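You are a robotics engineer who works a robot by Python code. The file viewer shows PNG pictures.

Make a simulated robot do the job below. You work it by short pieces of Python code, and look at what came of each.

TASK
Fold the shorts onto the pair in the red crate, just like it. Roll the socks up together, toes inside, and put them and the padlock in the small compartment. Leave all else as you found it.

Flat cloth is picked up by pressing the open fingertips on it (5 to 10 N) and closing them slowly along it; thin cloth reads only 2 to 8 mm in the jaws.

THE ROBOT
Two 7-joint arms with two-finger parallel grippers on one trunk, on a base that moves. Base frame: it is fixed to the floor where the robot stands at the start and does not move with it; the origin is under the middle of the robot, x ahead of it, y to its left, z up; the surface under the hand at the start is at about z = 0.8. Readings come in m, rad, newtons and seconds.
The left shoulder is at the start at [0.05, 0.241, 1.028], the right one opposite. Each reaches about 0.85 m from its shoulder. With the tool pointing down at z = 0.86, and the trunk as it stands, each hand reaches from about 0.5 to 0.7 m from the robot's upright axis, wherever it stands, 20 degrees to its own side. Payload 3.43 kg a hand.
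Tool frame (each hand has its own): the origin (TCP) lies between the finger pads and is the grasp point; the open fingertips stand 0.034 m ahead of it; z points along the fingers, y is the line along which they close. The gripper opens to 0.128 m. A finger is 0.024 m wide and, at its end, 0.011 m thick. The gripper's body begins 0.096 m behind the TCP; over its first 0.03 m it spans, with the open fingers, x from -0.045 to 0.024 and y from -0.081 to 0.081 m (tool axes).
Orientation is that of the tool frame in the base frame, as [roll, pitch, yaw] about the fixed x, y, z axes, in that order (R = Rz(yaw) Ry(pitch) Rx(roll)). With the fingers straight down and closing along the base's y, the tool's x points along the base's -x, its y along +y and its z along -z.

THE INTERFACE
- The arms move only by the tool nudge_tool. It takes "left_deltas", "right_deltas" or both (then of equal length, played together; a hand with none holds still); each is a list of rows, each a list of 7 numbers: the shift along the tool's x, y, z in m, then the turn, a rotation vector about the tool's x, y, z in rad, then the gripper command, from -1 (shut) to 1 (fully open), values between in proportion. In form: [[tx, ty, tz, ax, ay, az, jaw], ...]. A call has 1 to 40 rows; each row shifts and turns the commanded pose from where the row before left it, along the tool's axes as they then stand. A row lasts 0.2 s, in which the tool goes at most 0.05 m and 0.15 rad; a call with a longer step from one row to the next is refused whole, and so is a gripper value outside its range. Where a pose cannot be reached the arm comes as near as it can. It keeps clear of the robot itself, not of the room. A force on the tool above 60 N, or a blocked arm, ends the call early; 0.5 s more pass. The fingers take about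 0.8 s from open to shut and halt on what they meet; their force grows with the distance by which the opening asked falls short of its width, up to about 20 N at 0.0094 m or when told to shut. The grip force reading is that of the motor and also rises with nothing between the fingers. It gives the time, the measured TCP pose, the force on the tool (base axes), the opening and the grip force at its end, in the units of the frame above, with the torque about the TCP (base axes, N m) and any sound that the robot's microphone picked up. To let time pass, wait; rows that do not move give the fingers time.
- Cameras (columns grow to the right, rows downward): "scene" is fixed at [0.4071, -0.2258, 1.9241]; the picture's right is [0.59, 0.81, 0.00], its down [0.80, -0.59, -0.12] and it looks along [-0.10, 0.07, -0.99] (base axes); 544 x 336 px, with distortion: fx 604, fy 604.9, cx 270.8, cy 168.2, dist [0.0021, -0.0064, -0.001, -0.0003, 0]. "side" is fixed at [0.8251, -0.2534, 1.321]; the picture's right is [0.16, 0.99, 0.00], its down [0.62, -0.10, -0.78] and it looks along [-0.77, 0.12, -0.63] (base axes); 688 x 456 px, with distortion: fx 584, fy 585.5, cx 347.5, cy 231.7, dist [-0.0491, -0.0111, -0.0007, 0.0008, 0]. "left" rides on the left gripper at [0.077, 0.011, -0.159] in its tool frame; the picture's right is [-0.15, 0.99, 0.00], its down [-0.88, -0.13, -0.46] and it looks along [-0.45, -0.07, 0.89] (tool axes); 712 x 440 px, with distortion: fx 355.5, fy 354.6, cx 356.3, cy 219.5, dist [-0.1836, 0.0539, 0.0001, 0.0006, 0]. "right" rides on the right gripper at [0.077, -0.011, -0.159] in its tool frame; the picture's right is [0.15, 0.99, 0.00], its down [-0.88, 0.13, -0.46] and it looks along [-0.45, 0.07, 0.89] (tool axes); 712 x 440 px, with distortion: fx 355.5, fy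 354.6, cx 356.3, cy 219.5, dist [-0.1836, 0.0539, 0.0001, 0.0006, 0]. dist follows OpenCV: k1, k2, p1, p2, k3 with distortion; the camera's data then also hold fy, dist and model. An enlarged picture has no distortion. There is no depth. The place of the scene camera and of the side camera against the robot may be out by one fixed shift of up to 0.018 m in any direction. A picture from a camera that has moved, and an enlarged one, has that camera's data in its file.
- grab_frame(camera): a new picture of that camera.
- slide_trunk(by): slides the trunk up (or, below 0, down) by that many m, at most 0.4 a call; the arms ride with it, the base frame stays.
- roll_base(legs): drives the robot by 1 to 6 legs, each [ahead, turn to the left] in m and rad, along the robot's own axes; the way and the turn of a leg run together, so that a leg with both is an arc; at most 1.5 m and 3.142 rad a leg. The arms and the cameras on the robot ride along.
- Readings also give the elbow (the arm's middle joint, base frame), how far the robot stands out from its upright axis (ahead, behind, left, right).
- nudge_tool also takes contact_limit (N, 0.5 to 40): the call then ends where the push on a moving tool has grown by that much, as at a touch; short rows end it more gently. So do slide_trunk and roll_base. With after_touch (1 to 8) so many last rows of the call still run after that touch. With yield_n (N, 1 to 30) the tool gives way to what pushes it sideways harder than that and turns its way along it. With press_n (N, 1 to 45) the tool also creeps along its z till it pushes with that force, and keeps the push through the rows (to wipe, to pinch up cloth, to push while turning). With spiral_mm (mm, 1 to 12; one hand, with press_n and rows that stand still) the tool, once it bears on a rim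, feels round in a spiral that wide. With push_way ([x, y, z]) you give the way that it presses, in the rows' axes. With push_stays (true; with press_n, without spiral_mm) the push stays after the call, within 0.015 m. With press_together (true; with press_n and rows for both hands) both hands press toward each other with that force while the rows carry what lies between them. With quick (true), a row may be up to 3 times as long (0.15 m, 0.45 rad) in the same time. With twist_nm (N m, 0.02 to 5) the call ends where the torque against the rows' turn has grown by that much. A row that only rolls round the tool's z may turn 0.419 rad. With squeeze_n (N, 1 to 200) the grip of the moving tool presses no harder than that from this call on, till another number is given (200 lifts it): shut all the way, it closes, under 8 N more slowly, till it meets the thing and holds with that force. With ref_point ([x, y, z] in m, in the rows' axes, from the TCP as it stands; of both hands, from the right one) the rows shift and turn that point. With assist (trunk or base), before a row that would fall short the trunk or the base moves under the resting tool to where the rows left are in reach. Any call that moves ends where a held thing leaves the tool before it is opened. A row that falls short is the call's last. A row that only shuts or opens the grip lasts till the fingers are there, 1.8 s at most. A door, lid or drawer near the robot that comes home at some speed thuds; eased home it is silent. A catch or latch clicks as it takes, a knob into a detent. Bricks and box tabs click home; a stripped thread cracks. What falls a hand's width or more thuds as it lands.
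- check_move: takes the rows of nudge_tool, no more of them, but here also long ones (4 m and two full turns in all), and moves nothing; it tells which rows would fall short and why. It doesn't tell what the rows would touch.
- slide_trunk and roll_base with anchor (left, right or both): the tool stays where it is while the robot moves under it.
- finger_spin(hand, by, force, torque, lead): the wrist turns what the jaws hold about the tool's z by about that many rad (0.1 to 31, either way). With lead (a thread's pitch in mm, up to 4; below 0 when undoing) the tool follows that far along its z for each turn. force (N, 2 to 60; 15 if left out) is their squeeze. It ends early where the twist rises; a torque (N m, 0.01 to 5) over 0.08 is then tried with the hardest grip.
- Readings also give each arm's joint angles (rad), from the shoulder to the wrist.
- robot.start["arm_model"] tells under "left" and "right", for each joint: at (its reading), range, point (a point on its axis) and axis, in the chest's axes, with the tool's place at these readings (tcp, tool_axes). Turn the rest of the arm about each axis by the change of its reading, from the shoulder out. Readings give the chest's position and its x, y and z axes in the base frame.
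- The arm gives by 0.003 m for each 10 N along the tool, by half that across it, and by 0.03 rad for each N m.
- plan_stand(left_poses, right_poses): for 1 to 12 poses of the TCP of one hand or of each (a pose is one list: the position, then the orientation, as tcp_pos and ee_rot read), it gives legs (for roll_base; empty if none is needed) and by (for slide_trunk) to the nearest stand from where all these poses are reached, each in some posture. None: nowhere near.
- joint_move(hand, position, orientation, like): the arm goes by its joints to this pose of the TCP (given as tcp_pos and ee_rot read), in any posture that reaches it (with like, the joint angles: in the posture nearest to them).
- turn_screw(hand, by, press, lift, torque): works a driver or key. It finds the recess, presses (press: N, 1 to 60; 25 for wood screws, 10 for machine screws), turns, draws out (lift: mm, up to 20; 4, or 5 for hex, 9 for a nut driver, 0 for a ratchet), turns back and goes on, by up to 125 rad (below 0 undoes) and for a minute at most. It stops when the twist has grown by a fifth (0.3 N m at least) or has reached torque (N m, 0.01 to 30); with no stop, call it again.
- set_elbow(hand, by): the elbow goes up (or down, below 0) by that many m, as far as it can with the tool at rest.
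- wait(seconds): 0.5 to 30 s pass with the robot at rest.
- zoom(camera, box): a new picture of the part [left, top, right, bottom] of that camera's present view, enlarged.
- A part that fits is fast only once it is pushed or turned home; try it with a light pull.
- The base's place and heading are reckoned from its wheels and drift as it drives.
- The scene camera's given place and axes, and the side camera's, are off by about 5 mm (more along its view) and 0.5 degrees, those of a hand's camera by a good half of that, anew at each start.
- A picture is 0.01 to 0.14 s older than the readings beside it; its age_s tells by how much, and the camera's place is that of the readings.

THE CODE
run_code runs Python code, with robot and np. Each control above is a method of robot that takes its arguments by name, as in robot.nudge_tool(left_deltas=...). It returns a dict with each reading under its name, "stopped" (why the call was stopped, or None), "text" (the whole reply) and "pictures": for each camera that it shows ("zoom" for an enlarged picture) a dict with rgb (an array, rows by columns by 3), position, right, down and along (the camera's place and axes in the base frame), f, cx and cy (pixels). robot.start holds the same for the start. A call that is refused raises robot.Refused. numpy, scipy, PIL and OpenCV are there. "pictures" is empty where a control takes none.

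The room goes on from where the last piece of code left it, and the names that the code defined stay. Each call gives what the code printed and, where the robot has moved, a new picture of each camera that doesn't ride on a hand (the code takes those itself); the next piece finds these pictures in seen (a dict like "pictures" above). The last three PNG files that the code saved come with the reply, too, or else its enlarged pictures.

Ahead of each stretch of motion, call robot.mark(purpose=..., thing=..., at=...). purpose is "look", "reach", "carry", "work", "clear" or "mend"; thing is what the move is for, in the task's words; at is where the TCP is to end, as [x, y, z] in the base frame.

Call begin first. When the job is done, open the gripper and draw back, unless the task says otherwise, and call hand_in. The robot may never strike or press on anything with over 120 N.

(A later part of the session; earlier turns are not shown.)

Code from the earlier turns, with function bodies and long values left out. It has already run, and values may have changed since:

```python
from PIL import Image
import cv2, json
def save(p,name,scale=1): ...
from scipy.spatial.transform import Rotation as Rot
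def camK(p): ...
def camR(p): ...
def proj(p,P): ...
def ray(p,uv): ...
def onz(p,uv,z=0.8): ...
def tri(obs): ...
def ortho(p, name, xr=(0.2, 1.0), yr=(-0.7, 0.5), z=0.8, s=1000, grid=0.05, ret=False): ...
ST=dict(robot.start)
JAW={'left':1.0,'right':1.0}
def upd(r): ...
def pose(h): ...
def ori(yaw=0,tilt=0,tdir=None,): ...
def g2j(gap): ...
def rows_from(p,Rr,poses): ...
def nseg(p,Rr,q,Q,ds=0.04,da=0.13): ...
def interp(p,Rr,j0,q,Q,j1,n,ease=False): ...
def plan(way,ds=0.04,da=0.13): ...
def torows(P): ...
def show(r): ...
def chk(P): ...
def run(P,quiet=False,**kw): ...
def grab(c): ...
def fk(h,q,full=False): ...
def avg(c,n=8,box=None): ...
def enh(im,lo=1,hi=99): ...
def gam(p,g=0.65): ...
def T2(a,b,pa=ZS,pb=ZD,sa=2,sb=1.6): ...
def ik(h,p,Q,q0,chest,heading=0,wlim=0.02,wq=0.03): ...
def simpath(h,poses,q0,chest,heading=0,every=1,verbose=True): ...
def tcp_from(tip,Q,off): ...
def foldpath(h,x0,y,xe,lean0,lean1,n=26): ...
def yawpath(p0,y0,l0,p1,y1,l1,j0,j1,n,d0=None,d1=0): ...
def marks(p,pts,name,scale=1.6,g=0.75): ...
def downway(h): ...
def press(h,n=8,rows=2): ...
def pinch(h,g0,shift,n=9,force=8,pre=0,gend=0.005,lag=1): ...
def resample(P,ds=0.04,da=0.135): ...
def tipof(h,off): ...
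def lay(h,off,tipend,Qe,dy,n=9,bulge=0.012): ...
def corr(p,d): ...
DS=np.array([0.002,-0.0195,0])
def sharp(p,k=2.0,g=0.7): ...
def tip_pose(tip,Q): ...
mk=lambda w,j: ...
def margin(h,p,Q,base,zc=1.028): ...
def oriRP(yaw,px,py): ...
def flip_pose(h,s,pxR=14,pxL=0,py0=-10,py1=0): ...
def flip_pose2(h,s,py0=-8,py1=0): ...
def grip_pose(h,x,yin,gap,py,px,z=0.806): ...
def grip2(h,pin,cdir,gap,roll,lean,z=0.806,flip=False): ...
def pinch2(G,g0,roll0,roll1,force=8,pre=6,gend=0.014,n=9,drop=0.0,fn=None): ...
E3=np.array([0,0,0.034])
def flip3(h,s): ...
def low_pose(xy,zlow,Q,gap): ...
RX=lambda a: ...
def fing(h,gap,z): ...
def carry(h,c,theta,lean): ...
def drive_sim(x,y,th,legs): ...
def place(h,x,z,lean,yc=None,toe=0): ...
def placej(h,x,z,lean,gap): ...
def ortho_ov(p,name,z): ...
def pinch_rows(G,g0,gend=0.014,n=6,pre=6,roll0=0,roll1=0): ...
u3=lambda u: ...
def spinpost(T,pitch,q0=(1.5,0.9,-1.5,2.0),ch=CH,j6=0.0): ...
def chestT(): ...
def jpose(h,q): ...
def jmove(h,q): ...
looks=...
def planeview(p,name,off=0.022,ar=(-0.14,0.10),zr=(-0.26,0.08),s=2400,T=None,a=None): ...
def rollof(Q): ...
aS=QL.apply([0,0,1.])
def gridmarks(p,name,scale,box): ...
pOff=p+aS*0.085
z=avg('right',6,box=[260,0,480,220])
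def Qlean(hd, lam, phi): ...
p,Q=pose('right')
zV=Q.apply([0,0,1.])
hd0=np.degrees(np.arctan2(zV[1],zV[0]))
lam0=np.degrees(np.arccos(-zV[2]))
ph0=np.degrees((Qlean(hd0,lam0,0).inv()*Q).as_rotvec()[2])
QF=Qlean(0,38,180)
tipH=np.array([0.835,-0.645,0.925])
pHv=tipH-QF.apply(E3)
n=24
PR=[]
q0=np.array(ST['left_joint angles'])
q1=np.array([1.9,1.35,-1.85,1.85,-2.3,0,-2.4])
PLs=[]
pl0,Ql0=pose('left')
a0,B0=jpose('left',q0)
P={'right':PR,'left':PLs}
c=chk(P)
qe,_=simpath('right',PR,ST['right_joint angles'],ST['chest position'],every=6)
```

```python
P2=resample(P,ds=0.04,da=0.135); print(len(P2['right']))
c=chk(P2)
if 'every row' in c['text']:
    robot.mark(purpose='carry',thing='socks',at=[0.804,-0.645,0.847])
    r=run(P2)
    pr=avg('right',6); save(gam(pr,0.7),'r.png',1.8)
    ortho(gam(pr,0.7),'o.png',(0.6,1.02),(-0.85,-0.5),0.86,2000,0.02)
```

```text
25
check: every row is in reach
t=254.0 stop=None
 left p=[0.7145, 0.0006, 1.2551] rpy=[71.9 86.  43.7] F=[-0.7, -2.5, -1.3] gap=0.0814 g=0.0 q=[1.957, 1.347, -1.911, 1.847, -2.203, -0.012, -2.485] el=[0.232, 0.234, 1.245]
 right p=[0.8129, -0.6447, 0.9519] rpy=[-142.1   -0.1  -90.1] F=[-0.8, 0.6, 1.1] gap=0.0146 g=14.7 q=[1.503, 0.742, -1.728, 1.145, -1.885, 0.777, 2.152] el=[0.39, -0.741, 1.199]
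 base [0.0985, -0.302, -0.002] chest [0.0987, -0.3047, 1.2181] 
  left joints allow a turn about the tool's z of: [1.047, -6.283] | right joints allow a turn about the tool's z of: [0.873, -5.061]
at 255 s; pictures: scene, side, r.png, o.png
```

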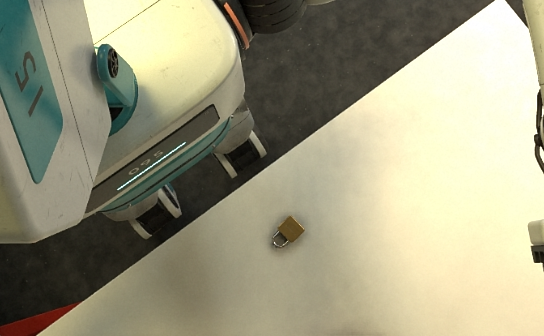

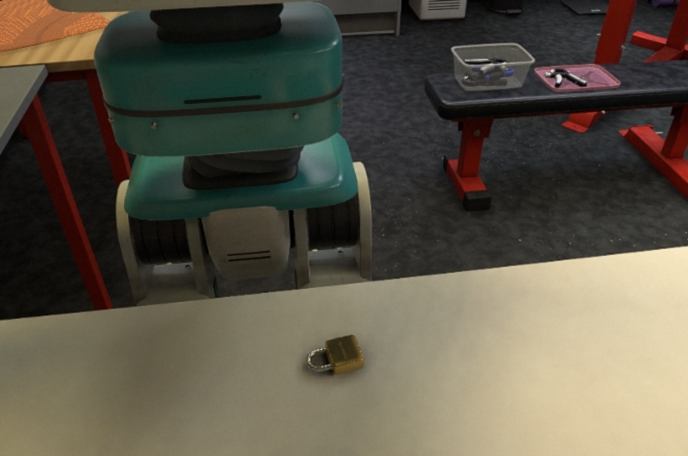

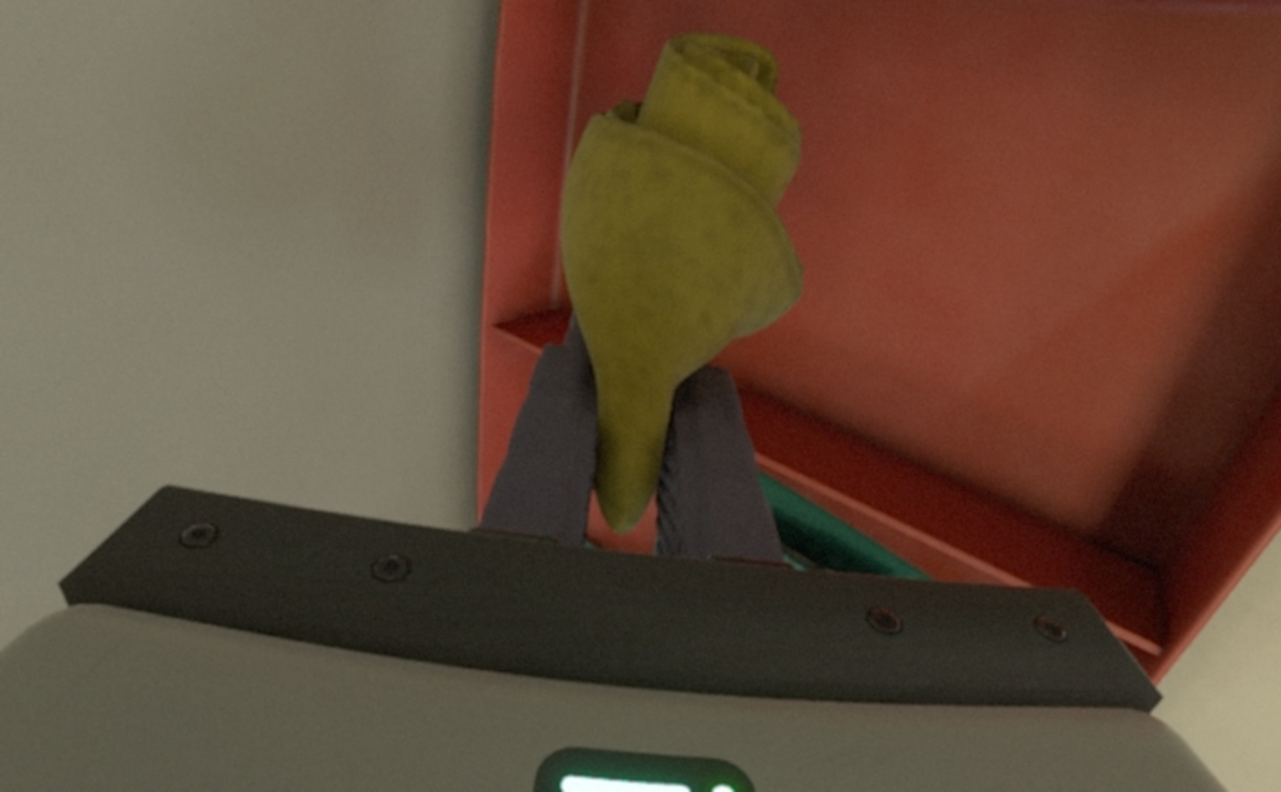

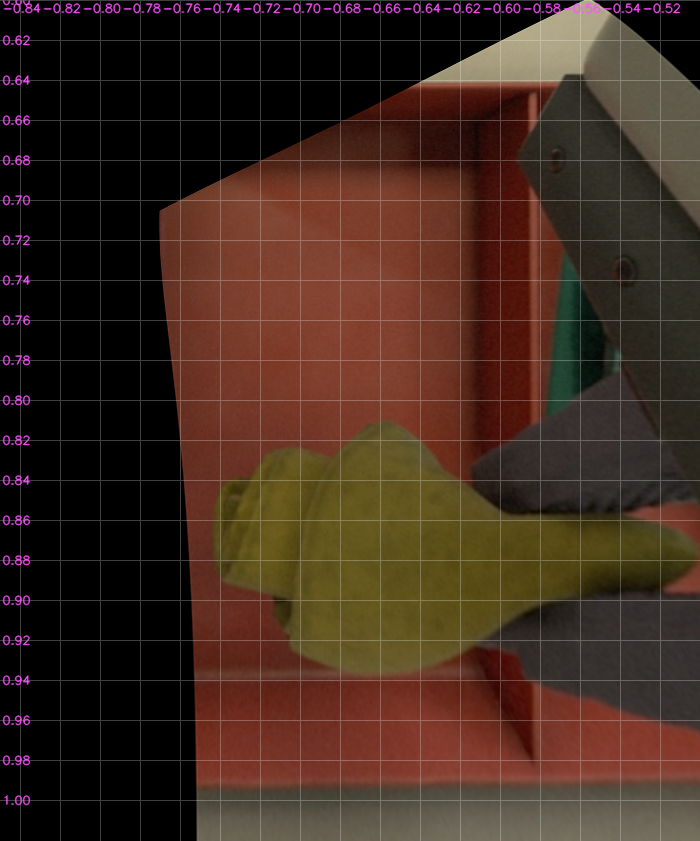

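```python
e3=QF.apply(E3)
P=plan({'right':[(np.array([0.853,-0.652,0.86])-e3,QF,-1)]},ds=0.02)
a=P['right'][-1][0]
P['right']+=interp(a,QF,-1,np.array([0.852,-0.652,0.838])-e3,QF,-1,2)+interp(np.array([0.852,-0.652,0.838])-e3,QF,-1,np.array([0.828,-0.652,0.822])-e3,QF,-1,4)
c=chk(P)
if 'every row' in c['text']:
    r=run(P,contact_limit=10)
    pr=avg('right',6); save(gam(pr,0.65),'r.png',1.8); print(tipof('right',E3))
```

```text
check: every row is in reach
t=260.4 stop=None
 left p=[0.7144, 0.0003, 1.2552] rpy=[71.9 86.  43.7] F=[-0.8, -1.4, -2.3] gap=0.0814 g=0.0 q=[1.946, 1.347, -1.902, 1.847, -2.204, -0.012, -2.487] el=[0.232, 0.234, 1.245]
 right p=[0.8074, -0.6517, 0.8485] rpy=[-142.    -0.1  -90. ] F=[2.2, 0.6, 0.6] gap=0.0146 g=13.6 q=[1.319, 0.67, -1.766, 0.991, -1.932, 0.567, 2.168] el=[0.395, -0.723, 1.152]
 base [0.0985, -0.302, -0.002] chest [0.0986, -0.3048, 1.2189] 
  right joints allow a turn about the tool's z of: [0.873, -5.236]
[ 0.8283 -0.6518  0.8217]
at 260 s; pictures: scene, side, r.png
```

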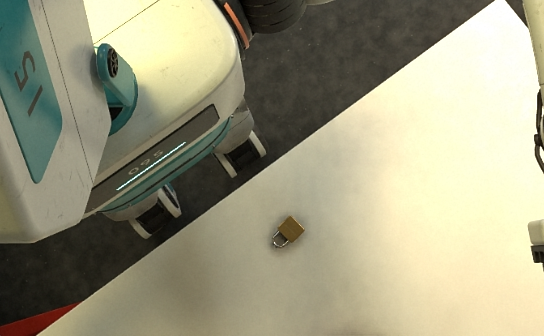

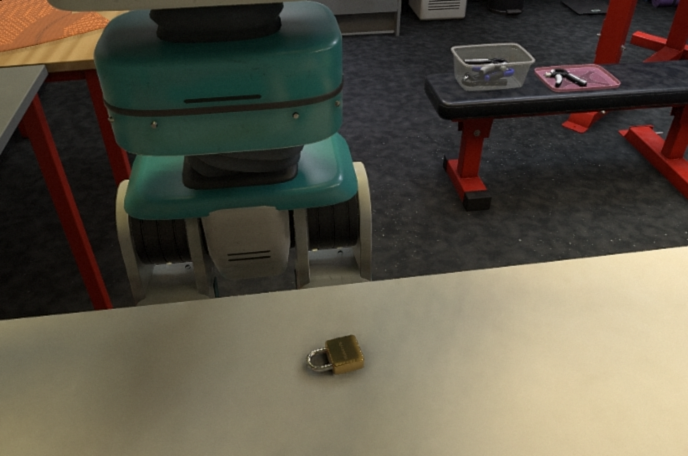

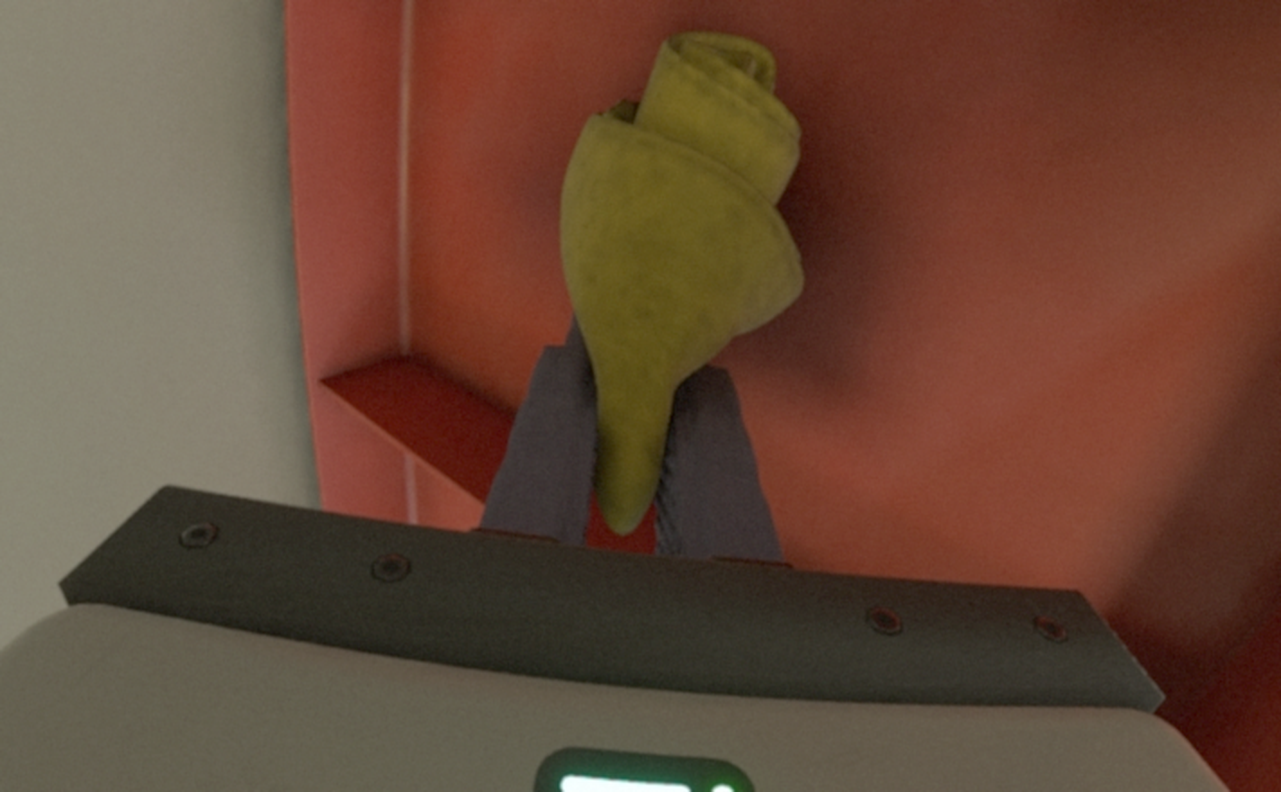

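```python
cF=np.array([np.cos(np.radians(38)),0,np.sin(np.radians(38))]); t0=tipof('right',E3); N0=t0-cF*0.0146/2
p,Q=pose('right')
PR=[(p,QF,g2j(0.022))]
for g,dx in [(0.03,0.002),(0.038,0.006),(0.046,0.011),(0.054,0.017),(0.062,0.023),(0.07,0.029),(0.074,0.035)]:
    PR.append((N0+[-dx,0,0]+cF*g/2-e3,QF,g2j(g)))
robot.mark(purpose='clear',thing='socks',at=PR[-1][0].round(3).tolist())
r=run({'right':PR})
pr=avg('right',6); save(gam(pr,0.65),'r.png',1.8); print(tipof('right',E3))
```

```text
t=262.2 stop=None
 left p=[0.7144, 0.0003, 1.2552] rpy=[71.9 86.  43.6] F=[-0.7, -1.3, -2.5] gap=0.0814 g=0.0 q=[1.946, 1.347, -1.902, 1.847, -2.204, -0.012, -2.487] el=[0.232, 0.234, 1.245]
 right p=[0.7962, -0.652, 0.8672] rpy=[-142.     0.3  -89.8] F=[1.7, -0.5, 1.0] gap=0.0740 g=0.0 q=[1.353, 0.737, -1.763, 1.108, -1.974, 0.607, 2.22] el=[0.385, -0.74, 1.163]
 base [0.0985, -0.302, -0.002] chest [0.0986, -0.3048, 1.2188] 
  right joints allow a turn about the tool's z of: [0.873, -5.411]
[ 0.8171 -0.6518  0.8404]
at 262 s; pictures: scene, side, r.png
```

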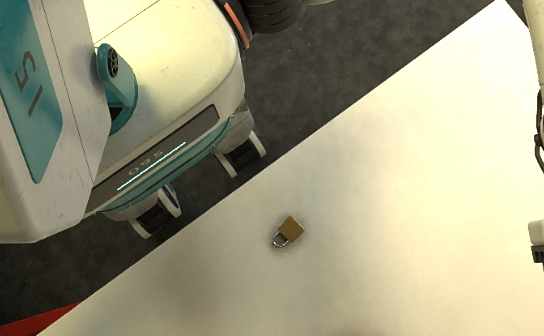

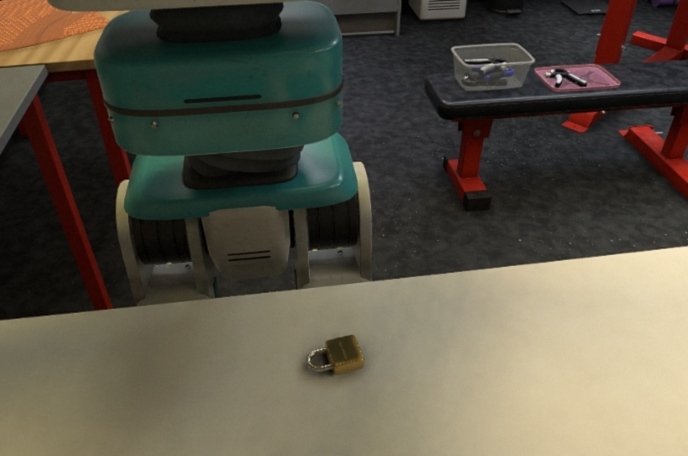

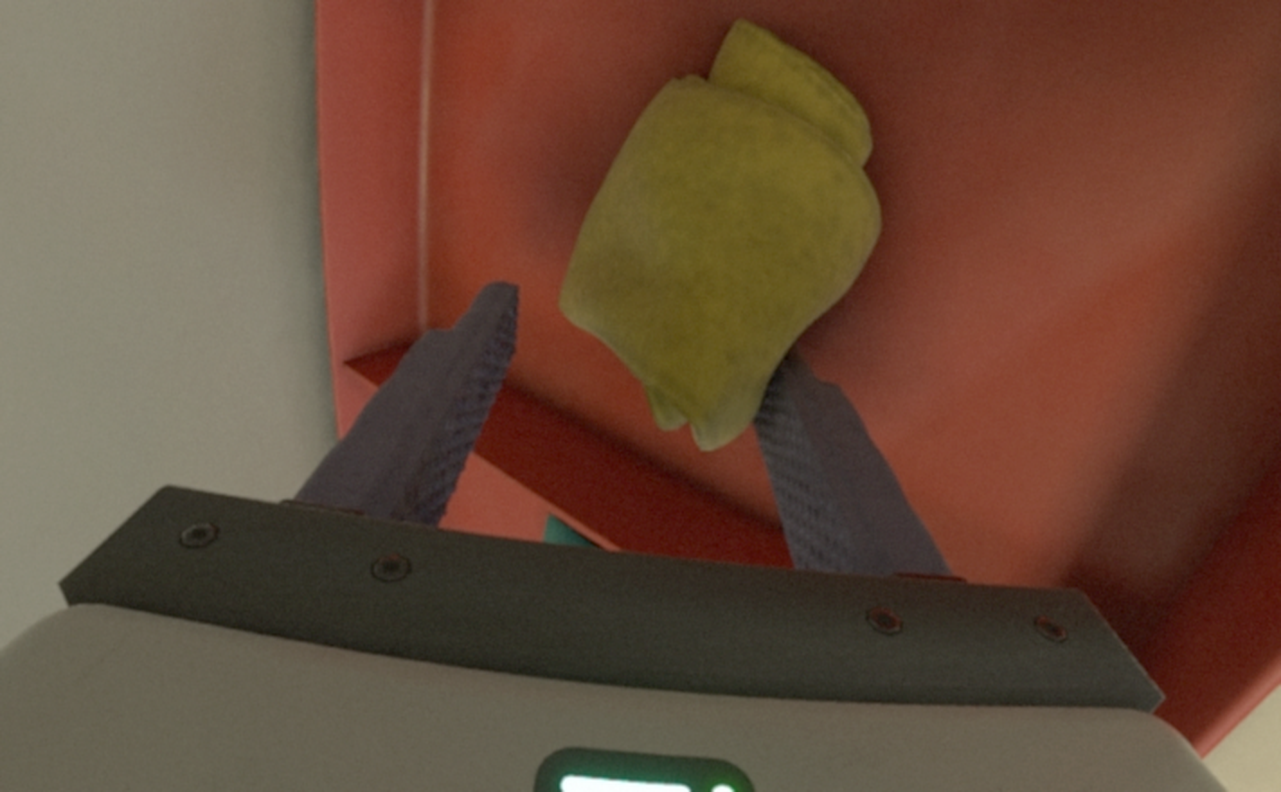

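```python
PR=[]
for g,dx,dy,dz in [(0.084,0.042,0.003,0),(0.094,0.049,0.008,0),(0.102,0.056,0.015,0),(0.108,0.063,0.023,0.001),(0.11,0.069,0.031,0.003),(0.11,0.076,0.036,0.012),(0.11,0.086,0.036,0.03),(0.105,0.097,0.03,0.055),(0.095,0.105,0.02,0.085)]:
    PR.append((N0+[-dx,dy,dz]+cF*g/2-e3,QF,g2j(g)))
robot.mark(purpose='clear',thing='socks',at=PR[-1][0].round(3).tolist())
r=run({'right':PR})
pr=avg('right',6); save(gam(pr,0.65),'r.png',1.8); print(tipof('right',E3)); prA=pr
```

```text
t=264.8 stop=None
 left p=[0.7145, 0.0003, 1.2552] rpy=[71.9 86.  43.7] F=[-1.4, -1.8, -1.0] gap=0.0814 g=0.0 q=[1.941, 1.347, -1.897, 1.847, -2.204, -0.012, -2.489] el=[0.232, 0.234, 1.245]
 right p=[0.7337, -0.6318, 0.9589] rpy=[-142.1   -0.2  -89.9] F=[1.3, -0.3, 0.1] gap=0.0950 g=0.0 q=[1.546, 0.963, -1.772, 1.597, -2.096, 0.859, 2.442] el=[0.341, -0.789, 1.211]
 base [0.0985, -0.302, -0.002] chest [0.0987, -0.3048, 1.2193] 
  right joints allow a turn about the tool's z of: [0.524, -5.76]
[ 0.7546 -0.6318  0.9321]
at 265 s; pictures: scene, side, r.png
```

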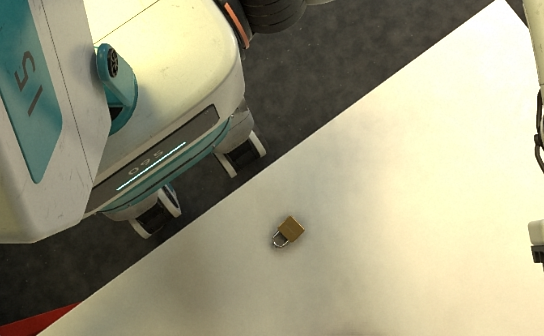

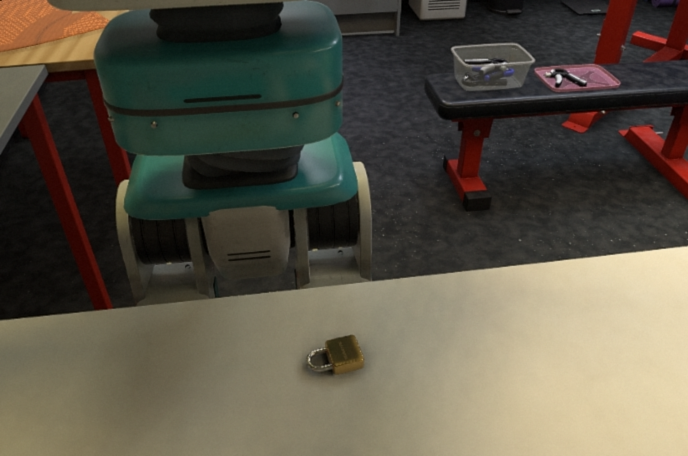

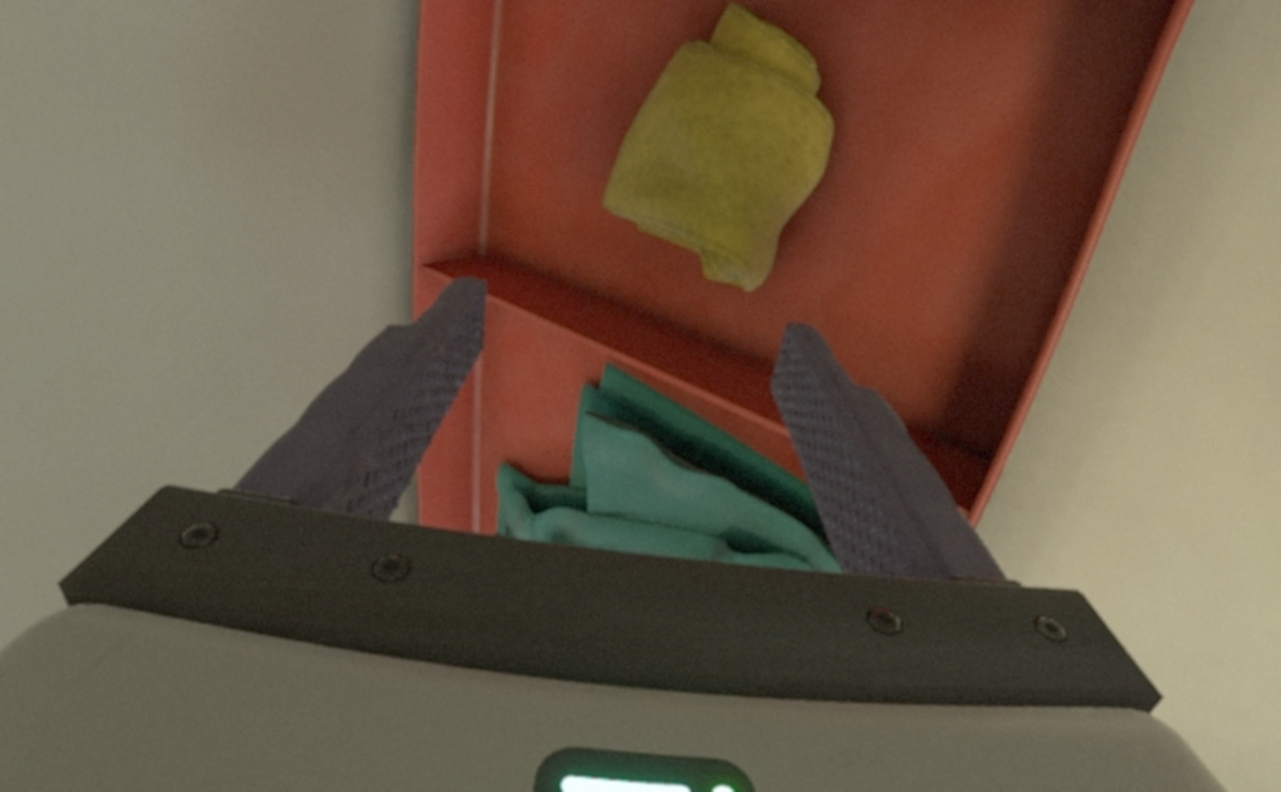

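```python
z=avg('right',6,box=[300,0,500,180]); save(gam(z,0.6),'a.png',1.4)
ortho(gam(prA,0.6),'o.png',(0.62,1.0),(-0.80,-0.48),0.83,2200,0.02)
ps=avg('side',4); pc=avg('scene',4)
o1=ortho(ps,'',(0.35,0.47),(-0.27,-0.15),0.818,5000,0,True); o2=ortho(corr(pc,DS),'',(0.35,0.47),(-0.27,-0.15),0.818,5000,0,True)
im=np.hstack([o1,o2]).copy()
for k in range(0,13,2):
    cv2.line(im,(0,k*50),(1200,k*50),(255,255,255),1); cv2.putText(im,'%.2f'%(0.35+k*0.01),(2,k*50+12),0,0.4,(255,0,255),1)
    for o in(0,600): cv2.line(im,(o+k*50,0),(o+k*50,600),(255,255,255),1); cv2.putText(im,'%.2f'%(-0.27+k*0.01),(o+k*50,590),0,0.4,(255,0,255),1)
Image.fromarray(im).save('p.png'); print(DS)
```

```text
[ 0.002  -0.0195  0.    ]
at 265 s; pictures: a.png, o.png, p.png
```

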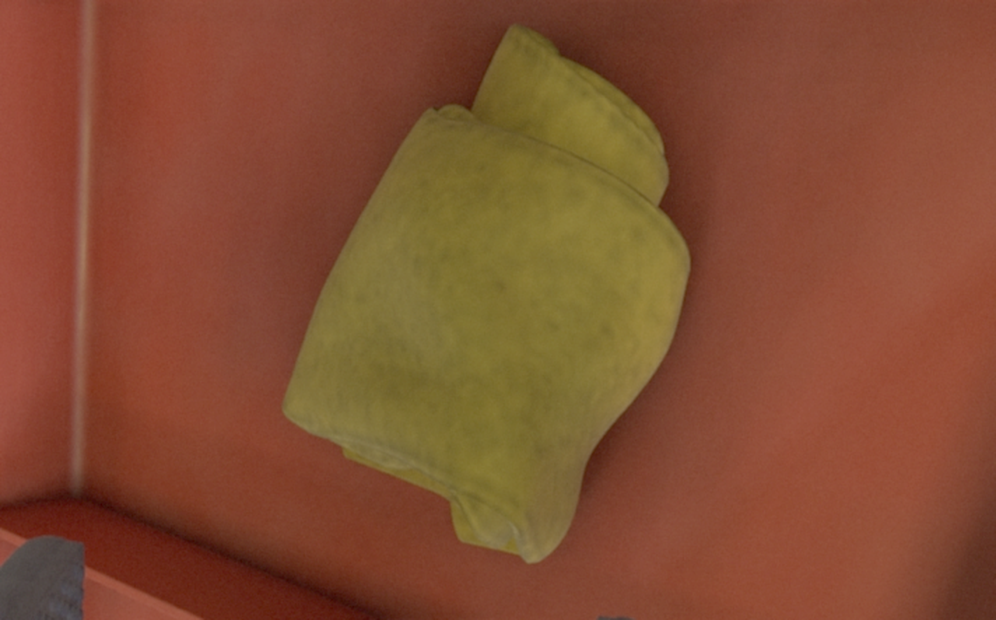

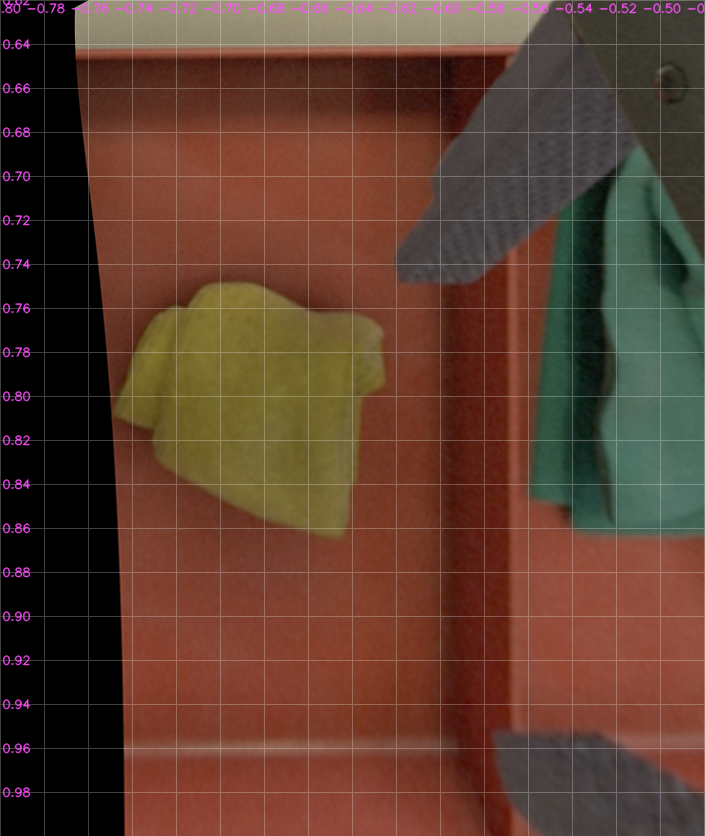

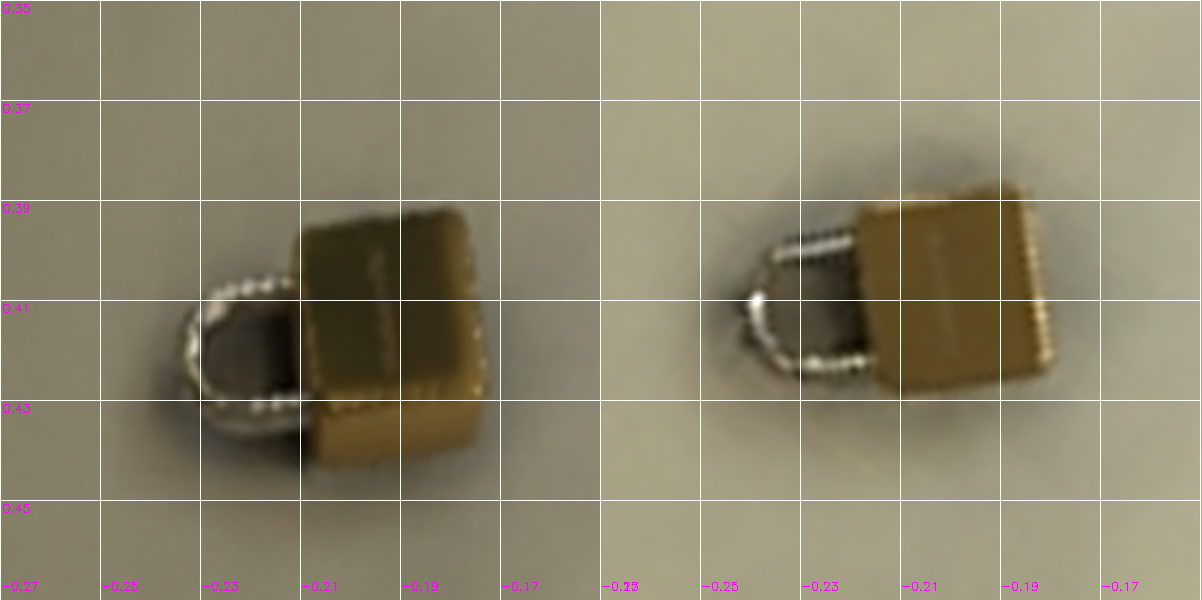

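```python
p,Q=pose('right'); PK=np.array([0.409,-0.195]); QK=ori(-81)
pK=np.array([*PK,0.80+0.034+0.045]); n=26; PR=[]
for i in range(1,n+1):
    s=i/n; e=0.6*s+0.4*(0.5-0.5*np.cos(np.pi*s))
    pp=p+(pK-p)*e; pp[2]=p[2]+(pK[2]-p[2])*e**3+0.03*np.sin(np.pi*e)
    PR.append((pp,Qlean(0,38*max(0,1-e*1.6),180-189*e),JAW['right']+(g2j(0.066)-JAW['right'])*e))
print((PR[-1][1].inv()*QK).magnitude())
P=resample({'right':PR},da=0.14); print(len(P['right']))
c=chk(P); simpath('right',P['right'],ST['right_joint angles'],ST['chest position'],every=6)
if 'every row' in c['text']:
    robot.mark(purpose='reach',thing='padlock',at=[*PK.tolist(),0.838])
    r=run(P)
    pr=avg('right',4); marks(pr,[[*PK,0.817]],'r.png',1.6); ortho(gam(pr,0.75),'o.png',(0.35,0.47),(-0.27,-0.15),0.817,5000,0.01)
```

```text
1.1102230246251565e-16
25
check: every row is in reach
r 0 [ 0.721 -0.614  0.963] q [ 1.58  0.95 -1.79  1.64 -2.07  0.92  2.34] err 0.000 0.000 el [ 0.35 -0.79  1.22] wr [ 0.58 -0.61  1.15]
r 6 [ 0.644 -0.511  0.98 ] q [ 1.73  0.77 -1.84  1.79 -1.83  1.21  1.75] err 0.000 0.000 el [ 0.38 -0.75  1.25] wr [ 0.56 -0.51  1.2 ]
r 12 [ 0.568 -0.409  0.978] q [ 1.74  0.52 -1.8   1.78 -1.57  1.36  1.15] err 0.000 0.000 el [ 0.42 -0.68  1.26] wr [ 0.54 -0.41  1.21]
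r 18 [ 0.489 -0.303  0.946] q [ 1.65  0.22 -1.78  1.76 -1.53  1.37  0.61] err 0.000 0.000 el [ 0.45 -0.6   1.24] wr [ 0.49 -0.3   1.18]
r 24 [ 0.409 -0.195  0.879] q [ 1.48 -0.14 -1.83  1.62 -1.67  1.33  0.06] err 0.000 0.000 el [ 0.45 -0.48  1.19] wr [ 0.41 -0.19  1.12]
t=270.3 stop=None
 left p=[0.7145, 0.0003, 1.2551] rpy=[72.3 86.  44. ] F=[-3.9, -1.5, 0.0] gap=0.0814 g=0.1 q=[1.943, 1.347, -1.899, 1.847, -2.203, -0.012, -2.489] el=[0.232, 0.234, 1.245]
 right p=[0.411, -0.1941, 0.8784] rpy=[179.9   0.3  98.9] F=[0.6, 0.6, -1.3] gap=0.0673 g=0.1 q=[1.522, -0.157, -1.862, 1.607, -1.632, 1.297, 0.056] el=[0.451, -0.478, 1.199]
 base [0.0985, -0.302, -0.002] chest [0.0987, -0.3049, 1.2191] 
  right joints allow a turn about the tool's z of: [2.967, -2.967]
at 270 s; pictures: scene, side, r.png, o.png
```

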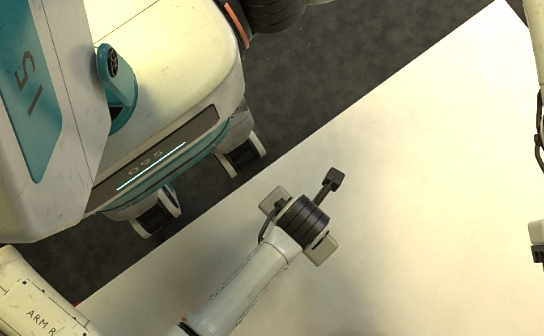

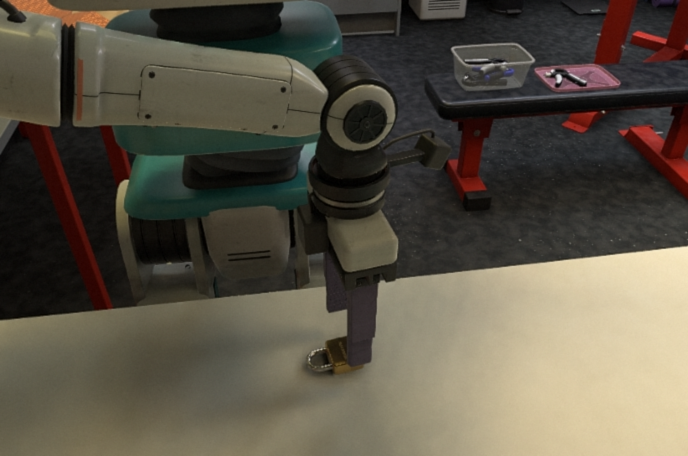

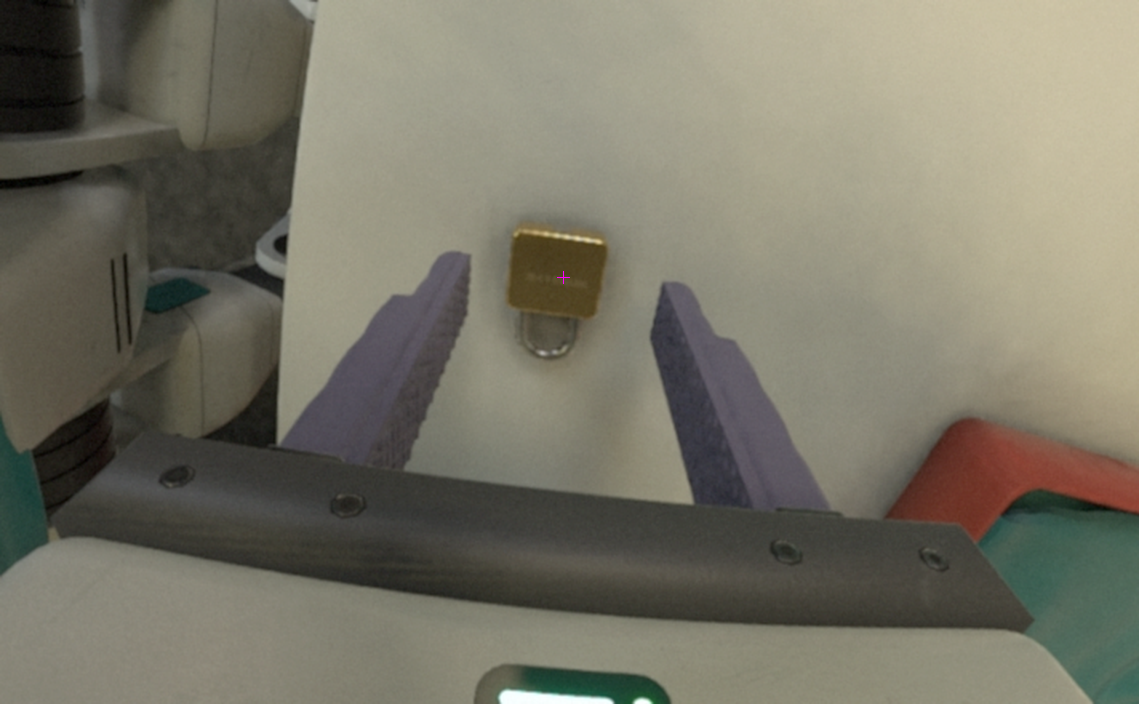

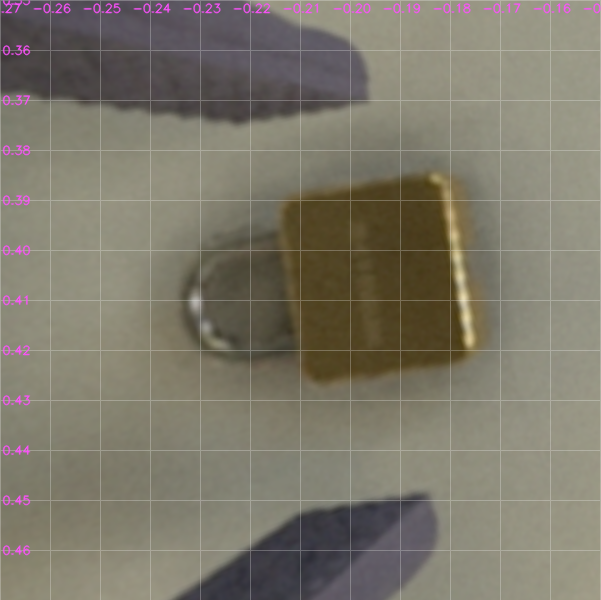

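```python
pG=np.array([0.4065,-0.196,0.8375])
P=plan({'right':[(pG+[0,0,0.012],QK,g2j(0.06)),(pG,QK,g2j(0.056))]},ds=0.012)
P['right']+=[(pG,QK,-1)]
r=run(P)
if 0.03<ST['right_finger_gap']<0.045:
    pr=avg('right',2); save(gam(pr,0.75),'r.png',1.4)
```

```text
t=272.3 stop=None
 left p=[0.7144, 0.0003, 1.2551] rpy=[72.1 86.  43.8] F=[-3.2, -1.0, 0.5] gap=0.0814 g=0.0 q=[1.943, 1.347, -1.899, 1.847, -2.203, -0.012, -2.489] el=[0.232, 0.234, 1.245]
 right p=[0.4067, -0.1955, 0.8376] rpy=[-180.    -0.3   98.9] F=[-0.7, 1.2, -0.6] gap=0.0394 g=20.2 q=[1.449, -0.164, -1.932, 1.578, -1.702, 1.229, 0.061] el=[0.4479, -0.477, 1.175]
 base [0.0985, -0.302, -0.002] chest [0.0986, -0.3048, 1.2191] 
  right joints allow a turn about the tool's z of: [2.967, -2.967]
at 272 s; pictures: scene, side, r.png
```

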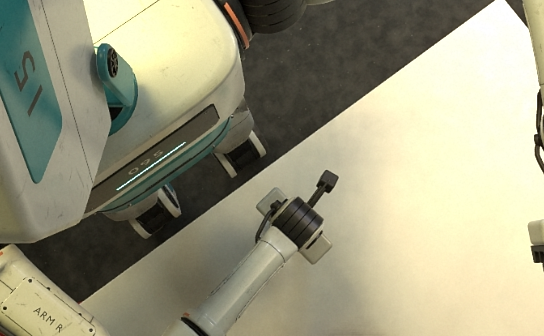

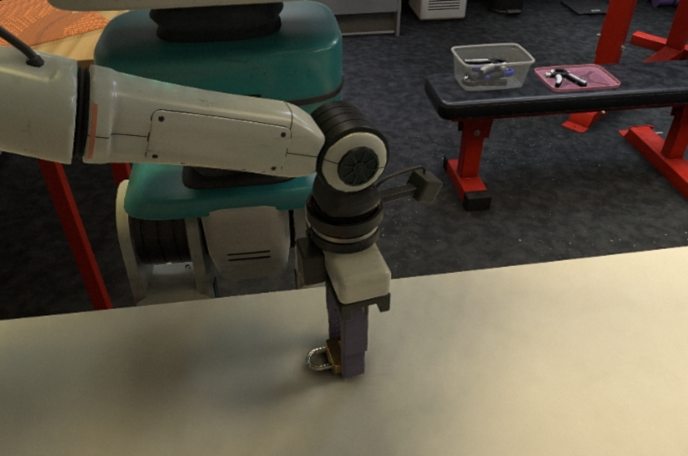

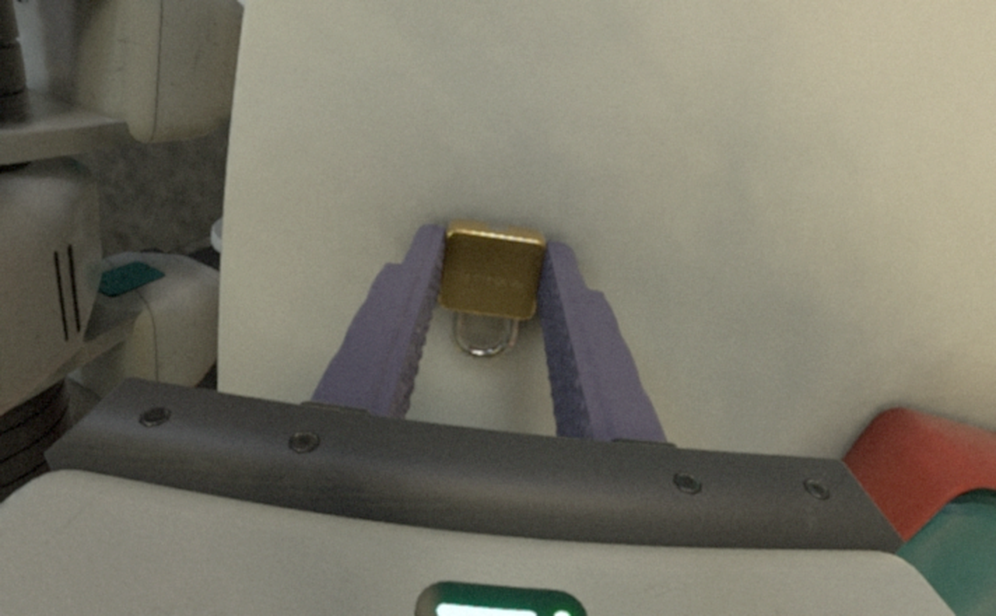

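```python
p,Q=pose('right'); pD=np.array([0.708,-0.68,0.925]); n=30; PR=[]
for i in range(1,n+1):
    s=i/n; e=0.5-0.5*np.cos(np.pi*s)
    pp=p+(pD-p)*e; pp[2]=p[2]+(0.955-p[2])*(1-(1-min(1,s/0.45))**2)-0.03*max(0,(s-0.8)/0.2)**2
    PR.append((pp,ori(-81-99*e),-1))
P=resample({'right':PR},ds=0.032,da=0.12); print(len(P['right']),[x[0].round(3).tolist() for x in P['right'][::3]])
c=chk(P); c2=robot.check_move(right_deltas=torows(P)['right_deltas']+[[0,0,0.09,0,0,0,-1]]); print(c2['text'])
if 'every row' in c['text'] and 'every row' in c2['text']:
    robot.mark(purpose='carry',thing='padlock',at=[0.708,-0.68,0.841])
    r=run(P)
    pr=avg('right',4); marks(pr,[[0.708,-0.68,0.804],[0.728,-0.68,0.804],[0.67,-0.68,0.804]],'r.png',1.7,0.65)
```

```text
20 [[0.41, -0.201, 0.869], [0.447, -0.261, 0.929], [0.497, -0.34, 0.951], [0.547, -0.421, 0.955], [0.598, -0.503, 0.955], [0.648, -0.584, 0.955], [0.699, -0.665, 0.949]]
check: every row is in reach
every row is in reach
t=276.8 stop=None
 left p=[0.7144, 0.0003, 1.2553] rpy=[72.  86.  43.8] F=[-1.7, -2.5, -0.2] gap=0.0814 g=0.1 q=[1.936, 1.349, -1.892, 1.847, -2.204, -0.012, -2.489] el=[0.232, 0.235, 1.245]
 right p=[0.7083, -0.6799, 0.9244] rpy=[179.8  -0.1  -0.2] F=[0.8, 0.1, -1.0] gap=0.0394 g=19.9 q=[1.56, 0.614, -1.815, 0.798, -1.405, 1.384, 0.171] el=[0.413, -0.709, 1.212]
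 base [0.0985, -0.302, -0.002] chest [0.0987, -0.3048, 1.2196] 
  right joints allow a turn about the tool's z of: [2.793, -3.142]
at 277 s; pictures: scene, side, r.png
```

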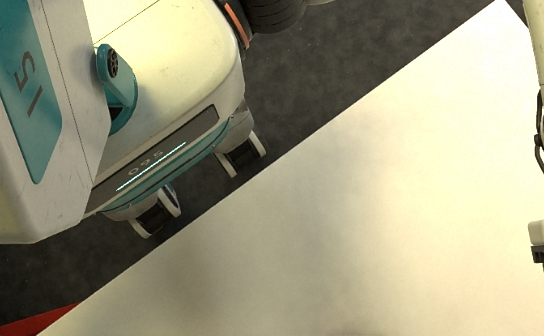

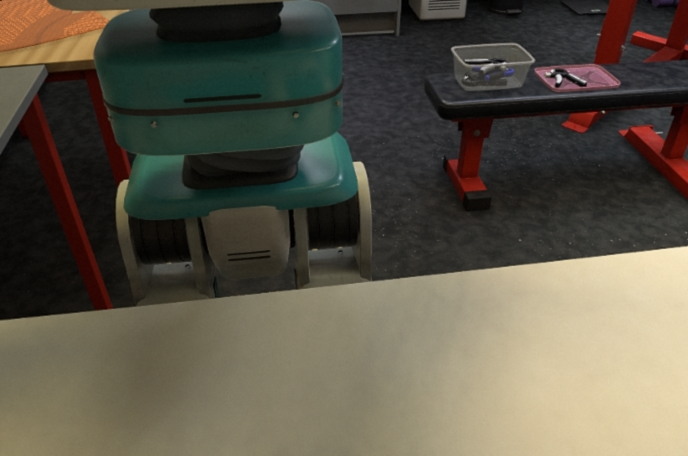

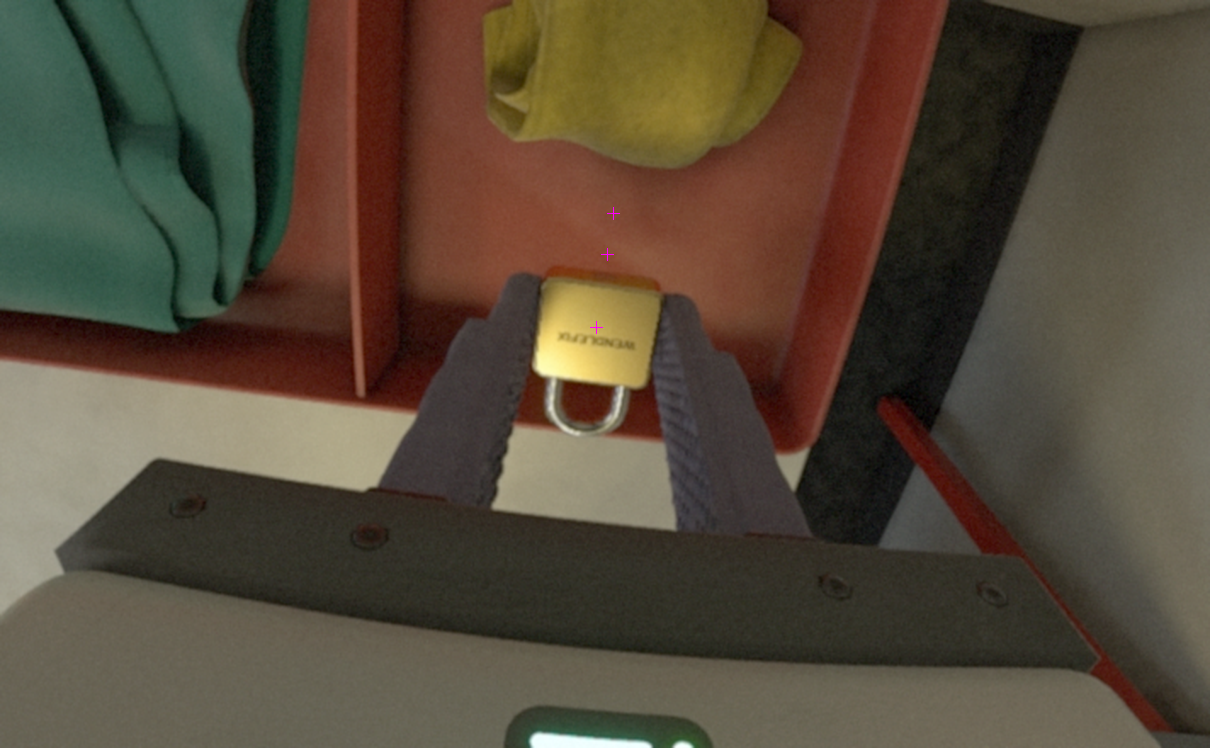

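```python
QD=ori(-180)
r=run(plan({'right':[(np.array([0.708,-0.68,0.852]),QD,-1)]},ds=0.02),quiet=True)
r=run(plan({'right':[(np.array([0.708,-0.68,0.836]),QD,-1)]},ds=0.002),contact_limit=6)
pr=avg('right',3); save(gam(pr,0.65),'r.png',1.6)
```

```text
t=280.2 stop=stopped in row 8 (right hand): the force on the tool changed by as much as was asked; the commanded pose now lies on the row's line, as far along as the tool got
 left p=[0.7144, 0.0005, 1.2551] rpy=[72.  86.  43.8] F=[-2.0, -3.4, -1.3] gap=0.0814 g=0.0 q=[1.936, 1.349, -1.892, 1.847, -2.204, -0.012, -2.489] el=[0.232, 0.235, 1.245]
 right p=[0.7084, -0.6792, 0.842] rpy=[180.    0.1  -0.1] F=[-1.0, 1.6, 0.3] gap=0.0394 g=20.0 q=[1.395, 0.525, -1.801, 0.623, -1.396, 1.262, 0.089] el=[0.421, -0.685, 1.166]
 base [0.0985, -0.302, -0.002] chest [0.0986, -0.3047, 1.2196] 
  right joints allow a turn about the tool's z of: [2.967, -2.967] | stopped in row 8 (right hand): the force on the tool changed by as much as was asked; the commanded pose now lies on the row's line, as far along as the tool got
at 280 s; pictures: scene, side, r.png
```

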